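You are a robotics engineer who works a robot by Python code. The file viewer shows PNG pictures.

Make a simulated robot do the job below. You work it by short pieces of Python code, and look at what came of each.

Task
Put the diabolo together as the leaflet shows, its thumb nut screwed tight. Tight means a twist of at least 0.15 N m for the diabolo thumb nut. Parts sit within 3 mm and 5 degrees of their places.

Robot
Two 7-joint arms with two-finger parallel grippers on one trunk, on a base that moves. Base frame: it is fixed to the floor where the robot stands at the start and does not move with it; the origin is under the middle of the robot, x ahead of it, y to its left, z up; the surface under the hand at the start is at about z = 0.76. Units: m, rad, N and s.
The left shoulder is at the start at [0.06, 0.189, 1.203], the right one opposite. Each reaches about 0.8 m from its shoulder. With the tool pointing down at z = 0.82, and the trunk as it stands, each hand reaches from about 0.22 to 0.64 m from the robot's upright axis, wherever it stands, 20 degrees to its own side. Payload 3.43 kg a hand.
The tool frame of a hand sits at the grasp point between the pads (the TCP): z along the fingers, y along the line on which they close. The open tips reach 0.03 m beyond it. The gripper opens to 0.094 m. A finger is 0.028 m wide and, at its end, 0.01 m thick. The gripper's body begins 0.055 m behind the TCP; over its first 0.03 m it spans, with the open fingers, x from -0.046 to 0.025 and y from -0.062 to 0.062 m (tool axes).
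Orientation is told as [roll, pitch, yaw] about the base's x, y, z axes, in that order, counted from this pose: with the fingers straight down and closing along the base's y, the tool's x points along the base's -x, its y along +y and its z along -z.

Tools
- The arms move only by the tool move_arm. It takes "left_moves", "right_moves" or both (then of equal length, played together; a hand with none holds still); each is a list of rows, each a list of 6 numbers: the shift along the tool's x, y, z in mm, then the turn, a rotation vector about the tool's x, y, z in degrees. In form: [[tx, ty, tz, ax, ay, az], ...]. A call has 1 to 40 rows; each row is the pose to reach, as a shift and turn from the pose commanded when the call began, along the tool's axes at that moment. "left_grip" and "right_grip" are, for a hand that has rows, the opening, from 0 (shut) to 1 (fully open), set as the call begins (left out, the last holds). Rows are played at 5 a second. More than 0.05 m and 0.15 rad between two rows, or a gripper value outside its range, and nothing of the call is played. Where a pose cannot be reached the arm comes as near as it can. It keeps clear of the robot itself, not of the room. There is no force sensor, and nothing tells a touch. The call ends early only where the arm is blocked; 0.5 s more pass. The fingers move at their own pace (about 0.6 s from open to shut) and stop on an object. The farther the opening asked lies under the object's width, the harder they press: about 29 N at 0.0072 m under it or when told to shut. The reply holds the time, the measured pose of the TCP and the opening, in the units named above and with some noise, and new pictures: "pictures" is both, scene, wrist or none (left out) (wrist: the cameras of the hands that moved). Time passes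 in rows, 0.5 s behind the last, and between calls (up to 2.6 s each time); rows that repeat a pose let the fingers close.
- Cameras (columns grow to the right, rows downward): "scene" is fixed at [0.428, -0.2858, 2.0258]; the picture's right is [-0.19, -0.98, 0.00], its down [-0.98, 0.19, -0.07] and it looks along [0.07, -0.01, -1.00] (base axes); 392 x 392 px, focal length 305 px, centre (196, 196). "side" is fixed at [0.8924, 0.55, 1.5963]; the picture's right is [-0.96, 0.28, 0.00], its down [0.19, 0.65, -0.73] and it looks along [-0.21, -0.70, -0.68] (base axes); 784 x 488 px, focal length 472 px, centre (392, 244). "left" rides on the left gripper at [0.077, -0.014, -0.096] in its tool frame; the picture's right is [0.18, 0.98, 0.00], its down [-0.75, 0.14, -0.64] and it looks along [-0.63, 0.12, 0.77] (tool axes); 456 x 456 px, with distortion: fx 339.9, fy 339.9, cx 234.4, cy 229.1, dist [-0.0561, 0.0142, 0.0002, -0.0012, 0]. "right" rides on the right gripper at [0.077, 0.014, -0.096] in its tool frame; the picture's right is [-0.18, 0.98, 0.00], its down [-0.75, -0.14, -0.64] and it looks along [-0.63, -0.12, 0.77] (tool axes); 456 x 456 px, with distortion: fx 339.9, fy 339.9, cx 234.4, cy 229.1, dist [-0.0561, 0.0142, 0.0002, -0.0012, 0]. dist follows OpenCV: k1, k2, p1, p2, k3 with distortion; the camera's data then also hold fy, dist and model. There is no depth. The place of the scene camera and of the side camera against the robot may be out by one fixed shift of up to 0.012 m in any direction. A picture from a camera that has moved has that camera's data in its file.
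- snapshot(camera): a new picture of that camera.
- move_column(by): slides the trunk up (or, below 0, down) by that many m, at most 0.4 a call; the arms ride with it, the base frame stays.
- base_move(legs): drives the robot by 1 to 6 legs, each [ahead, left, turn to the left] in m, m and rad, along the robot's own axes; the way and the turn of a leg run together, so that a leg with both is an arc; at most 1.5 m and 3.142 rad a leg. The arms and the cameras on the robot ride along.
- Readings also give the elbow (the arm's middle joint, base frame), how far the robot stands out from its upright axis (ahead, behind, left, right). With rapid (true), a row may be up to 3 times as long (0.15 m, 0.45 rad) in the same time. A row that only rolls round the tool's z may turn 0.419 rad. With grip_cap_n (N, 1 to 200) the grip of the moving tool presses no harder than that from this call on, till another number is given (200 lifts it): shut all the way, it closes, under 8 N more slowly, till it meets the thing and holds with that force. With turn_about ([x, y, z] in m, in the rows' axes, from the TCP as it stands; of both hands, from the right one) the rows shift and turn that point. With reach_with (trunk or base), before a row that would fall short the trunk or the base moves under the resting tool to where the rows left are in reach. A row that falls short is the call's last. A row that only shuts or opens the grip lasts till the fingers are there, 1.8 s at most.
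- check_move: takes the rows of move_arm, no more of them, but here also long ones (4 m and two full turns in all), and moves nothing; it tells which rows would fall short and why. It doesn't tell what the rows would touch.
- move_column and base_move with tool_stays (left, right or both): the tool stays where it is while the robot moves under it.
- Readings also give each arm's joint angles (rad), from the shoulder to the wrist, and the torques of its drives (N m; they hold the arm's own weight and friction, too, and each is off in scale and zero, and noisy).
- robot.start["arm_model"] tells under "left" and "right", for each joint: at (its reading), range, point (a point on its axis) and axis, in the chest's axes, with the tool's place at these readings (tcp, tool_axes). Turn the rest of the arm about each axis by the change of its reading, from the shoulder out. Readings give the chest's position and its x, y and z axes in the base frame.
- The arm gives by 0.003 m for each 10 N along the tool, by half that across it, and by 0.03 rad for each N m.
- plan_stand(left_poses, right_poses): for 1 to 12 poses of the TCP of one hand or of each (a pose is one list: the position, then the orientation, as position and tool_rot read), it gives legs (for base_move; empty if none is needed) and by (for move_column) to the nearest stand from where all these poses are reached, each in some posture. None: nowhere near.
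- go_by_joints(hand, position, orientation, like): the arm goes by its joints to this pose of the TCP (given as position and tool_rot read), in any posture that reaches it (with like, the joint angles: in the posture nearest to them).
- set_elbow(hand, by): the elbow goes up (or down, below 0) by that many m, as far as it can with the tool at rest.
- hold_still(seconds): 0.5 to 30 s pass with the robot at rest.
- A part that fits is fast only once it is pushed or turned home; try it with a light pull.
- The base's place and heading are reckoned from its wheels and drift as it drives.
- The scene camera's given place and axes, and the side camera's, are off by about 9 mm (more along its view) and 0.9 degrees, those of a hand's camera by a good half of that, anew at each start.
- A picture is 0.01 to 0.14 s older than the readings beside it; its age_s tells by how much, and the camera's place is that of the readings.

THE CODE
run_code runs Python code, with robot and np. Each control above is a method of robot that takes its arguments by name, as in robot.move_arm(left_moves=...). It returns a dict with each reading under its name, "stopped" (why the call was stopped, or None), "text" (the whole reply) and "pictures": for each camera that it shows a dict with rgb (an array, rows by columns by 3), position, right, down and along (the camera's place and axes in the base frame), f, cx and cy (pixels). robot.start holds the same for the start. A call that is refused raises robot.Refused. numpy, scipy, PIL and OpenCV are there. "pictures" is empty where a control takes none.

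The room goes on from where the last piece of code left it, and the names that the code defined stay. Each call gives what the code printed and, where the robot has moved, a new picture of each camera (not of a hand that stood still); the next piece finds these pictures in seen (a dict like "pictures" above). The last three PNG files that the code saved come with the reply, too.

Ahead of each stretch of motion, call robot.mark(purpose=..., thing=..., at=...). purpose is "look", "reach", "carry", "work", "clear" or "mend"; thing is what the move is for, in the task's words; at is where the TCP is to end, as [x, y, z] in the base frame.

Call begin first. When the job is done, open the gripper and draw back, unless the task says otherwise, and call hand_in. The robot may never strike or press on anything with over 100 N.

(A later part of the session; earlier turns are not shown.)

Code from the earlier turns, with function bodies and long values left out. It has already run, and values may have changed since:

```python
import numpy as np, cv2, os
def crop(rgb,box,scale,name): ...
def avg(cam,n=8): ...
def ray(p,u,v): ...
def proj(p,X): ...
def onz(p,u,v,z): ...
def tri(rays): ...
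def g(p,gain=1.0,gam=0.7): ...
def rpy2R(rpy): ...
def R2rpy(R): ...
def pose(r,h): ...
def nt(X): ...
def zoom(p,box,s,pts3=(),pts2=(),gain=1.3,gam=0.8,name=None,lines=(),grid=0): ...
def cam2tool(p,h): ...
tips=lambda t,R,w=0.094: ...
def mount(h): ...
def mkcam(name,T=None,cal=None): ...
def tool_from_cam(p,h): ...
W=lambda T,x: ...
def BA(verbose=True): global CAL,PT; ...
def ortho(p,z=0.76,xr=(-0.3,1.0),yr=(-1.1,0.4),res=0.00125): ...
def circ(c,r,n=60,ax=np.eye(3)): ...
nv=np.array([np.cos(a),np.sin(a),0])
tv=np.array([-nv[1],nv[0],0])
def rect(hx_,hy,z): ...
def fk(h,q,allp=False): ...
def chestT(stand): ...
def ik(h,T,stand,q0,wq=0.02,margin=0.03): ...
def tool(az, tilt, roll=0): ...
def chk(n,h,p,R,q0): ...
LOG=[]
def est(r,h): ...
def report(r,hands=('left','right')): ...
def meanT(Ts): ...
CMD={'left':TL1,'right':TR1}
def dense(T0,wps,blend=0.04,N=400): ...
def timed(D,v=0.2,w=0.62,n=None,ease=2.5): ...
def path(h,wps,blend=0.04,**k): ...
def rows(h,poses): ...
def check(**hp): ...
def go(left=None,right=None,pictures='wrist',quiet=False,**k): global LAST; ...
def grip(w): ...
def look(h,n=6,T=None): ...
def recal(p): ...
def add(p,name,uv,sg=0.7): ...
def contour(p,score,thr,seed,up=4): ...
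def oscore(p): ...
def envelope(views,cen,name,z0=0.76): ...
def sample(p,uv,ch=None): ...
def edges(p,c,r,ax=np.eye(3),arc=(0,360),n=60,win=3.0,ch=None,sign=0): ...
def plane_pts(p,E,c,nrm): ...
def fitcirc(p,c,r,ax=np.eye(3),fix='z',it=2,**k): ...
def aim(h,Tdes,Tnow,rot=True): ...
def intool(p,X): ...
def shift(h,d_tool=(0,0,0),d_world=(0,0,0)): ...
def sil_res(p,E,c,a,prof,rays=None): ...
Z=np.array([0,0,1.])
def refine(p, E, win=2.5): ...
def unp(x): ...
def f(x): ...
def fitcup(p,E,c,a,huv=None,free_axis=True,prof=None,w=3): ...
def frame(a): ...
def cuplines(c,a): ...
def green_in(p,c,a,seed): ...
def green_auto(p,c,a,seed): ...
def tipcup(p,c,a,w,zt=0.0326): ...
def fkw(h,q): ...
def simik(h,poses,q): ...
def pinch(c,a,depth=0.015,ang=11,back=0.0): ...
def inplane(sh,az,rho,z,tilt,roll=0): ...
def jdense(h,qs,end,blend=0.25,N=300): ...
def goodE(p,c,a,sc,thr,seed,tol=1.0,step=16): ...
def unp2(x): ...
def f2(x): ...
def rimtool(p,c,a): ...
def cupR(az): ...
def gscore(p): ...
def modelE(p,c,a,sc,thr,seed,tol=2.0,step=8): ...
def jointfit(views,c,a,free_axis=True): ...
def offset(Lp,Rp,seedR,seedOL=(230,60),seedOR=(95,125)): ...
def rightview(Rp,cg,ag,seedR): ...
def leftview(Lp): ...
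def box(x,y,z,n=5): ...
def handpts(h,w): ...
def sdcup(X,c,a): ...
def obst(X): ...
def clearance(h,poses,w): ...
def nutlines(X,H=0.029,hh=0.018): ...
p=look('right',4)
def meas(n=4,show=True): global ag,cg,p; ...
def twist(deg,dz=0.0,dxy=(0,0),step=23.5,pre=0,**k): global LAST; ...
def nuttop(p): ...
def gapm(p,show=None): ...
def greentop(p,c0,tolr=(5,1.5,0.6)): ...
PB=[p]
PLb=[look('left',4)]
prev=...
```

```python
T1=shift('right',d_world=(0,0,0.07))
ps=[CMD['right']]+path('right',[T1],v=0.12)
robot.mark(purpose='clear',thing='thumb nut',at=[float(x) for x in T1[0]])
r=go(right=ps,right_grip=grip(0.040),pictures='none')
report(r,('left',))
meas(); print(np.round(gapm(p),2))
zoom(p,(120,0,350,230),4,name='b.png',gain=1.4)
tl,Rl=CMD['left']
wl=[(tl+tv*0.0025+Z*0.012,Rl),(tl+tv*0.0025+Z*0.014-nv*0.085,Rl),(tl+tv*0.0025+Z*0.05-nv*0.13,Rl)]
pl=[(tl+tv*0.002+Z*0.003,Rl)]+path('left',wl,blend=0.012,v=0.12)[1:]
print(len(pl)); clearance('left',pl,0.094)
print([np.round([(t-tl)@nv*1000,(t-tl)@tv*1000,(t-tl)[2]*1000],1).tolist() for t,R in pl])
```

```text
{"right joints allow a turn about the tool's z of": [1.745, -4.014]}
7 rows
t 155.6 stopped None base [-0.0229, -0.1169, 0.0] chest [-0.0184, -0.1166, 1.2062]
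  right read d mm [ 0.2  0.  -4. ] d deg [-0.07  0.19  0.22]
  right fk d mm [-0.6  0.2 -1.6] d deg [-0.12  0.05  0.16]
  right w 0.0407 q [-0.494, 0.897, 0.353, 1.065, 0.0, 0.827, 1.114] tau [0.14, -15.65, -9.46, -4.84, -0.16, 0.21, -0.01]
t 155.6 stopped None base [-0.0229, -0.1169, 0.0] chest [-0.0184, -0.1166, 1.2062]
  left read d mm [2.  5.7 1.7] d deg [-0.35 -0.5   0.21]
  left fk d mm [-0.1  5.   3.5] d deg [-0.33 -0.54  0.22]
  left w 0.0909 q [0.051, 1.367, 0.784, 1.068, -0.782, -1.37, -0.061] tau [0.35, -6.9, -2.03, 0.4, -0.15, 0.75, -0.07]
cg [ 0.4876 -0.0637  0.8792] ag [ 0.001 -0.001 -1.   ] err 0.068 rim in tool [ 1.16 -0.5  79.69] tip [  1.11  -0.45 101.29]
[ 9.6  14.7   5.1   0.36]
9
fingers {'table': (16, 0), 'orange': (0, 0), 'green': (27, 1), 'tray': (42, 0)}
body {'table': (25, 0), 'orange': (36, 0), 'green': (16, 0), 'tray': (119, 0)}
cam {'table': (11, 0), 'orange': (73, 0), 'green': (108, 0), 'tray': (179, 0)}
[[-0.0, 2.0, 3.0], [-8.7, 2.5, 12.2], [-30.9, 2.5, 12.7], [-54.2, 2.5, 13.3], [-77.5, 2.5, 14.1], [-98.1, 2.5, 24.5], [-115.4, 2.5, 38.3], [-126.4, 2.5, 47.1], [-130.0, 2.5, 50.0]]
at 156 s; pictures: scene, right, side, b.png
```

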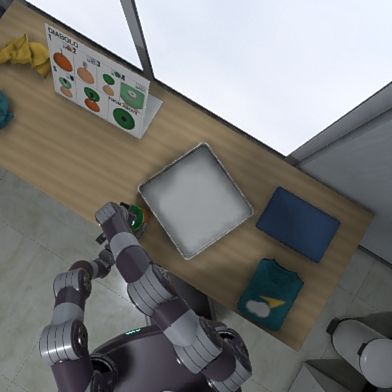

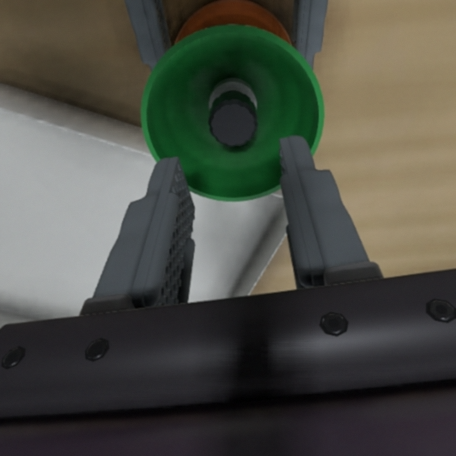

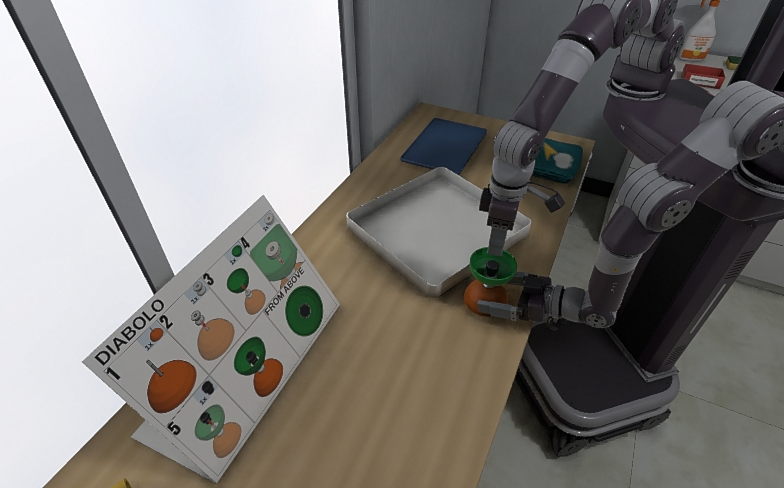

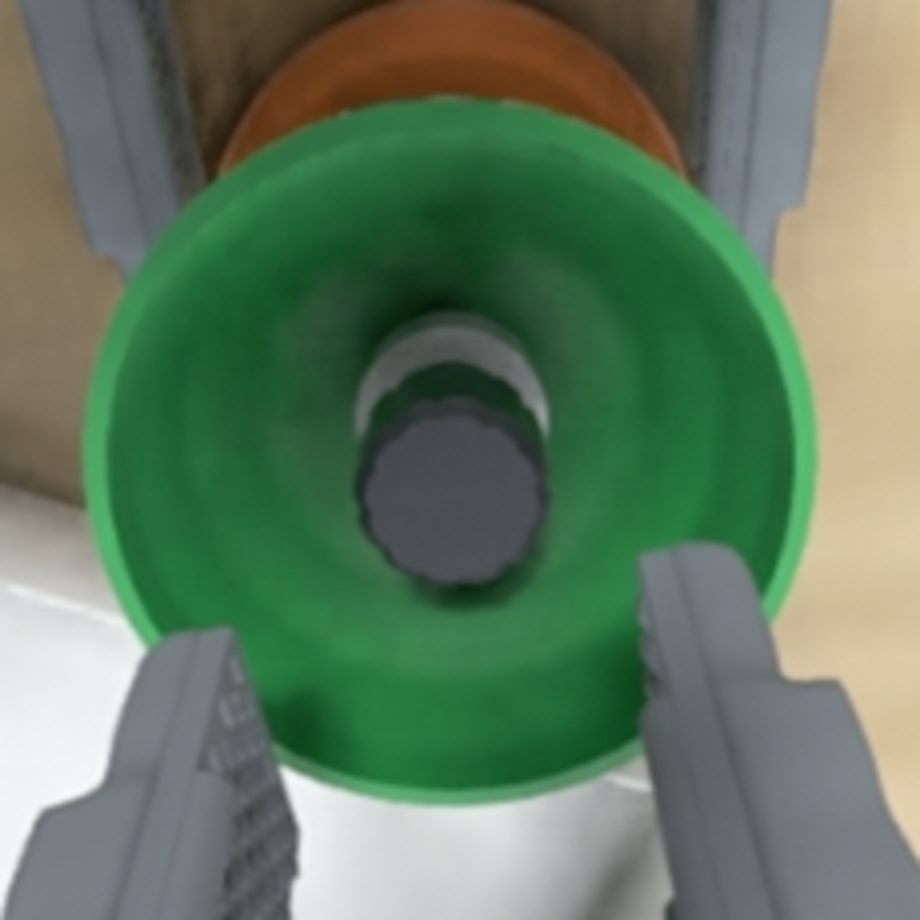

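```python
wl=[(tl+tv*0.003+Z*0.012,Rl),(tl+tv*0.003+Z*0.014-nv*0.08,Rl),(tl+tv*0.003+Z*0.04-nv*0.115,Rl)]
pl=[CMD['left'],(tl+tv*0.0025+Z*0.005,Rl)]+path('left',wl,blend=0.012,v=0.11)[1:]
tr,Rr=CMD['right']
pr=path('right',[(np.array([0.47,-0.20,1.03]),Rr)],n=len(pl))
clearance('left',pl,0.094)
print(robot.check_move(left_moves=rows('left',pl),right_moves=rows('right',pr))['text'][:800])
print(pl[-1][0],pr[-1][0],LAST['left_elbow'],LAST['right_elbow'])
```

```text
fingers {'table': (13, 0), 'orange': (-3, 0), 'green': (27, 2), 'tray': (41, 0)}
body {'table': (22, 0), 'orange': (35, 0), 'green': (15, 1), 'tray': (118, 0)}
cam {'table': (11, 0), 'orange': (72, 0), 'green': (107, 1), 'tray': (179, 0)}
every row is in reach
[0.3862 0.0284 0.8347] [ 0.47 -0.2   1.03] [0.3106, 0.0859, 1.1243] [0.2943, -0.1683, 1.3216]
at 156 s; pictures: scene, side
```

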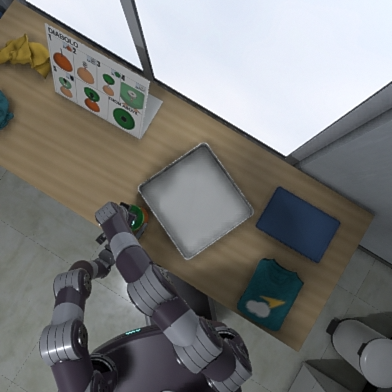

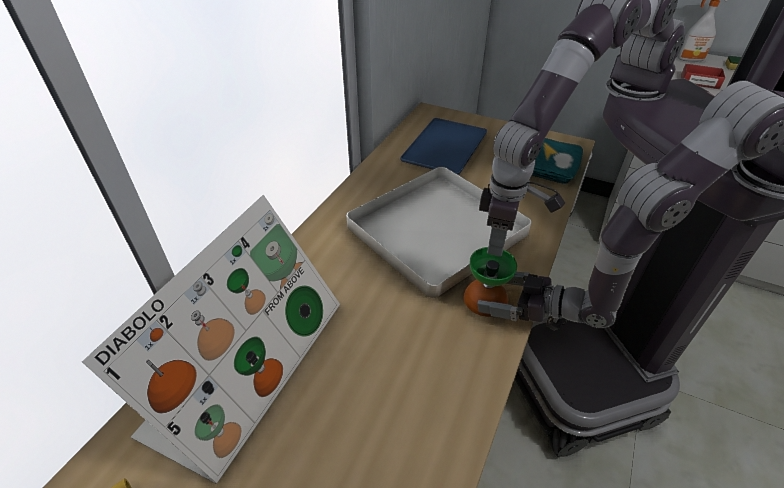

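```python
pl[0]=(tl+tv*0.002+Z*0.002,Rl); pl[1]=(tl+tv*0.003+Z*0.007,Rl)
robot.mark(purpose='clear',thing='diabolo',at=[float(x) for x in pl[-1][0]])
r=go(left=pl,right=pr,left_grip=1.0,right_grip=1.0,pictures='none')
ps_=look('side',6); pc_=look('scene',6); plf=look('left',4); prt=look('right',4)
u=proj(ps_,np.array([0.4876,-0.0637,0.82]))[0]; print(u)
zoom(ps_,(int(u[0]-60),int(u[1]-55),int(u[0]+60),int(u[1]+50)),7,name='a.png',gain=1.2)
zoom(plf,(0,0,456,456),2,name='b.png',gain=1.1)
zoom(ps_,(80,190,350,488),3,name='c.png',gain=1.2)
```

```text
{"left joints allow a turn about the tool's z of": [2.967, -3.316], "right joints allow a turn about the tool's z of": [2.094, -3.84]}
10 rows
t 158.6 stopped None base [-0.0229, -0.1169, 0.0] chest [-0.0181, -0.1166, 1.2062]
  left read d mm [ 0.3  1.4 -2.3] d deg [0.11 0.01 0.21]
  left fk d mm [-2.2  1.8 -0.2] d deg [ 0.04 -0.12  0.12]
  left w 0.0941 q [0.431, 1.159, 0.96, 1.314, -1.121, -1.426, -0.276] tau [0.53, -8.39, -3.16, 0.42, -0.5, -0.8, -0.08]
  right read d mm [-1.2 -0.1 -5. ] d deg [-0.12  0.23  0.22]
  right fk d mm [-3.4  0.6 -3.8] d deg [-0.15  0.24  0.22]
  right w 0.0943 q [-0.241, 0.515, 0.461, 1.412, 0.0, 0.757, 0.86] tau [0.18, -13.53, -8.75, -4.06, -0.18, 0.1, 0.05]
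Traceback (most recent call last):
  File "code101", line 4, in <module>
    ps_=look('side',6); pc_=look('scene',6); plf=look('left',4); prt=look('right',4)
  File "code17", line 4, in look
    if h in('scene','side'): return dict(mkcam(h),f32=p['f32'],name=h,T=None)
                                         ~~~~~^^^
  File "code10", line 14, in mkcam
    pos=P[name]['position']+c[:3]; Rc=np.stack([P[name]['right'],P[name]['down'],P[name]['along']],1)
        ~^^^^^^
TypeError: tuple indices must be integers or slices, not str
at 159 s; pictures: scene, right, left, side
```

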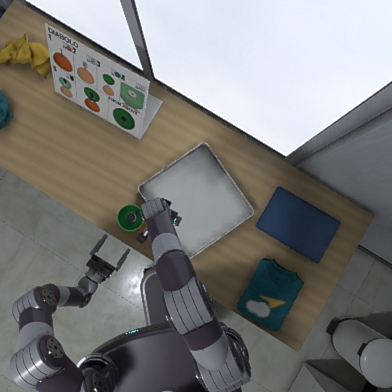

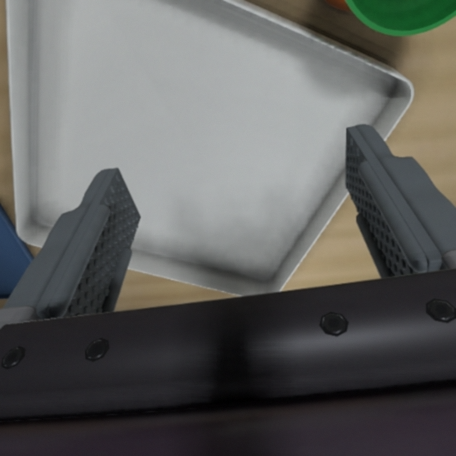

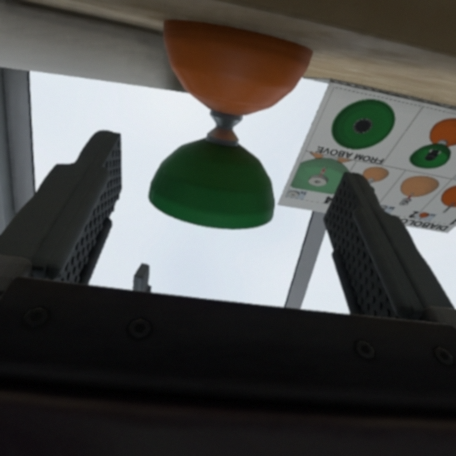

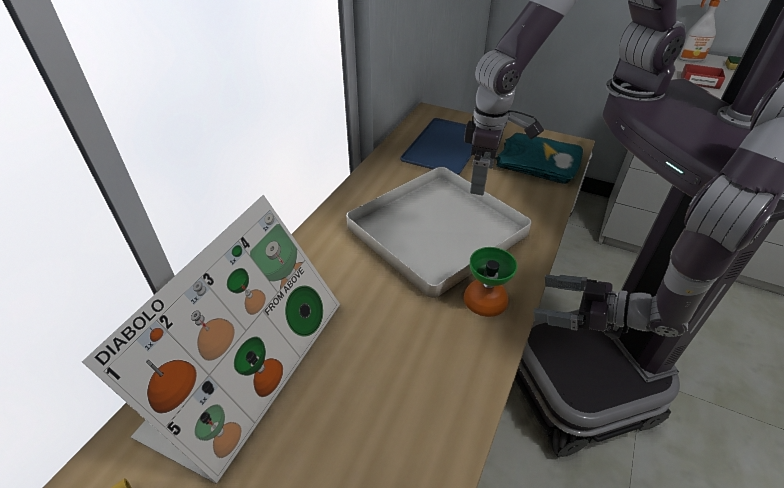

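```python
from PIL import Image
def av(c,n=6): return np.mean([robot.snapshot(camera=c)['pictures'][c]['rgb'].astype(float) for _ in range(n)],0)
S=av('side'); L=av('left'); C=av('scene')
im=lambda a:Image.fromarray(np.clip(a,0,255).astype(np.uint8))
a=im(S[235:325,445:535]*1.2).resize((630,630),Image.BICUBIC)
b=im(L[0:250,110:360][::-1,::-1]*1.6).resize((630,630),Image.BICUBIC)
o=Image.new('RGB',(1260,630)); o.paste(a,(0,0)); o.paste(b,(630,0)); o.save('a.png')
im(S[190:488,80:350]*1.2).resize((945,1043),Image.BICUBIC).save('b.png')
o=Image.new('RGB',(1176,588)); o.paste(im(robot.start['pictures']['scene']['rgb']).resize((588,588),Image.BICUBIC),(0,0)); o.paste(im(C).resize((588,588),Image.BICUBIC),(588,0)); o.save('c.png')
```

```text
at 159 s; pictures: a.png, b.png, c.png
```

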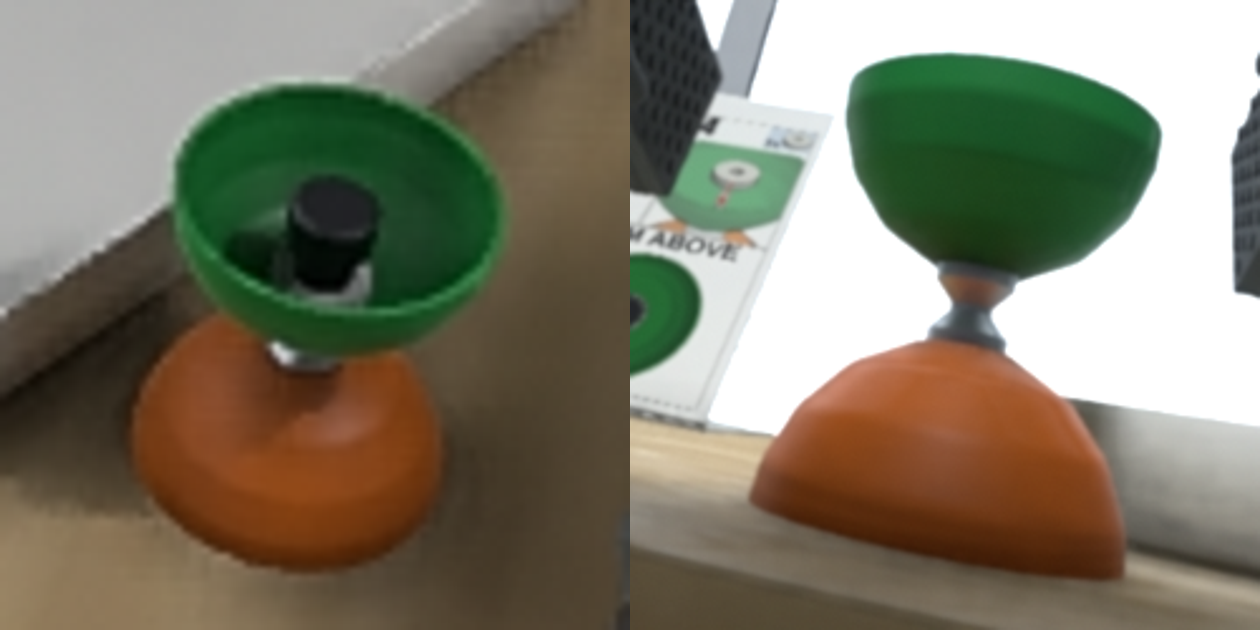

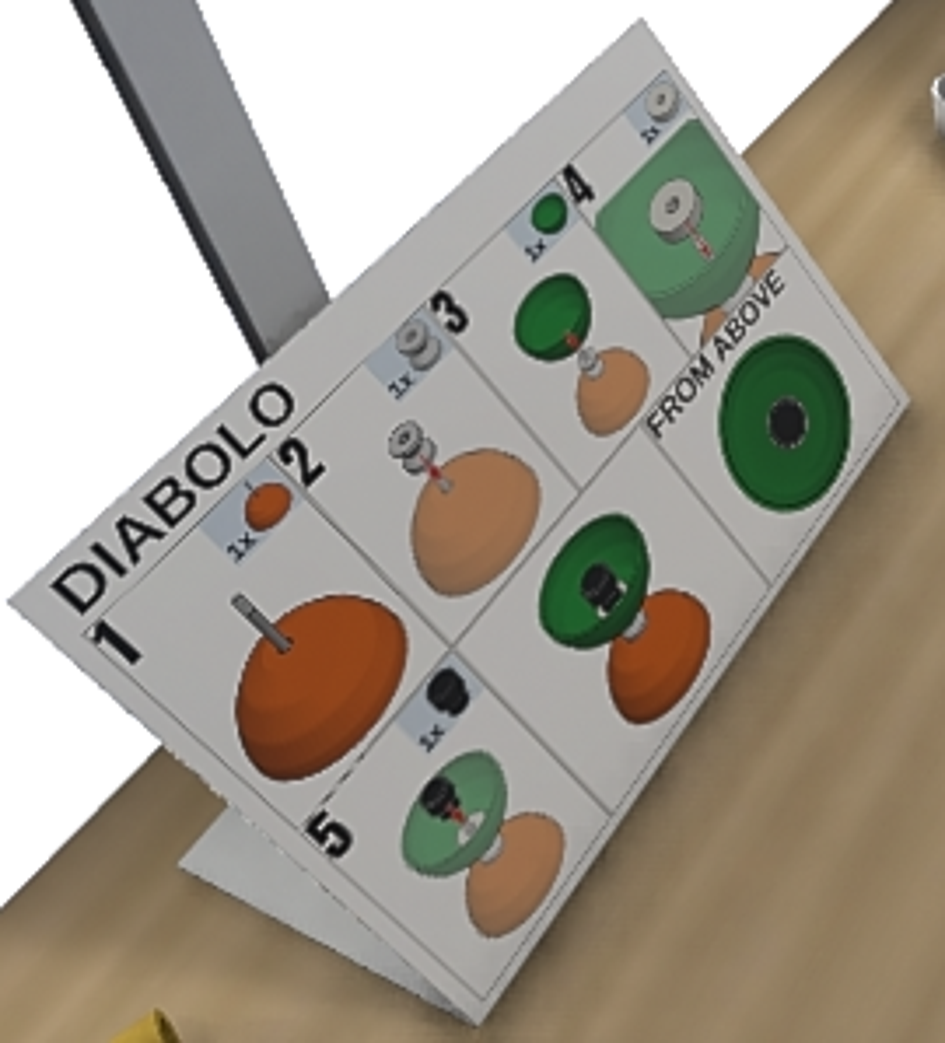

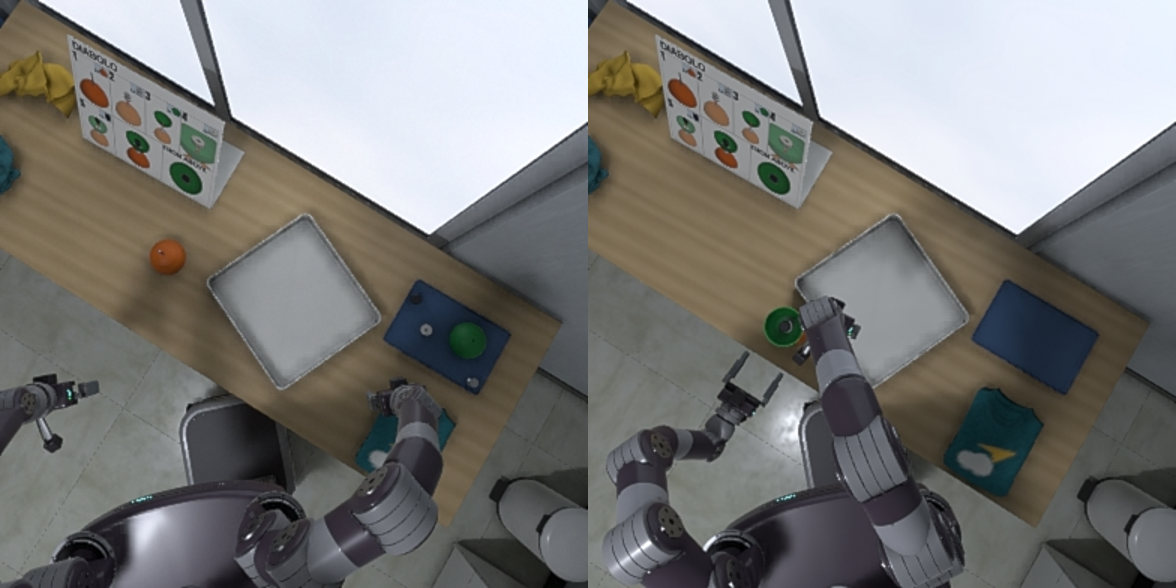

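Request:
hand_in()

```text
Handed in.
```

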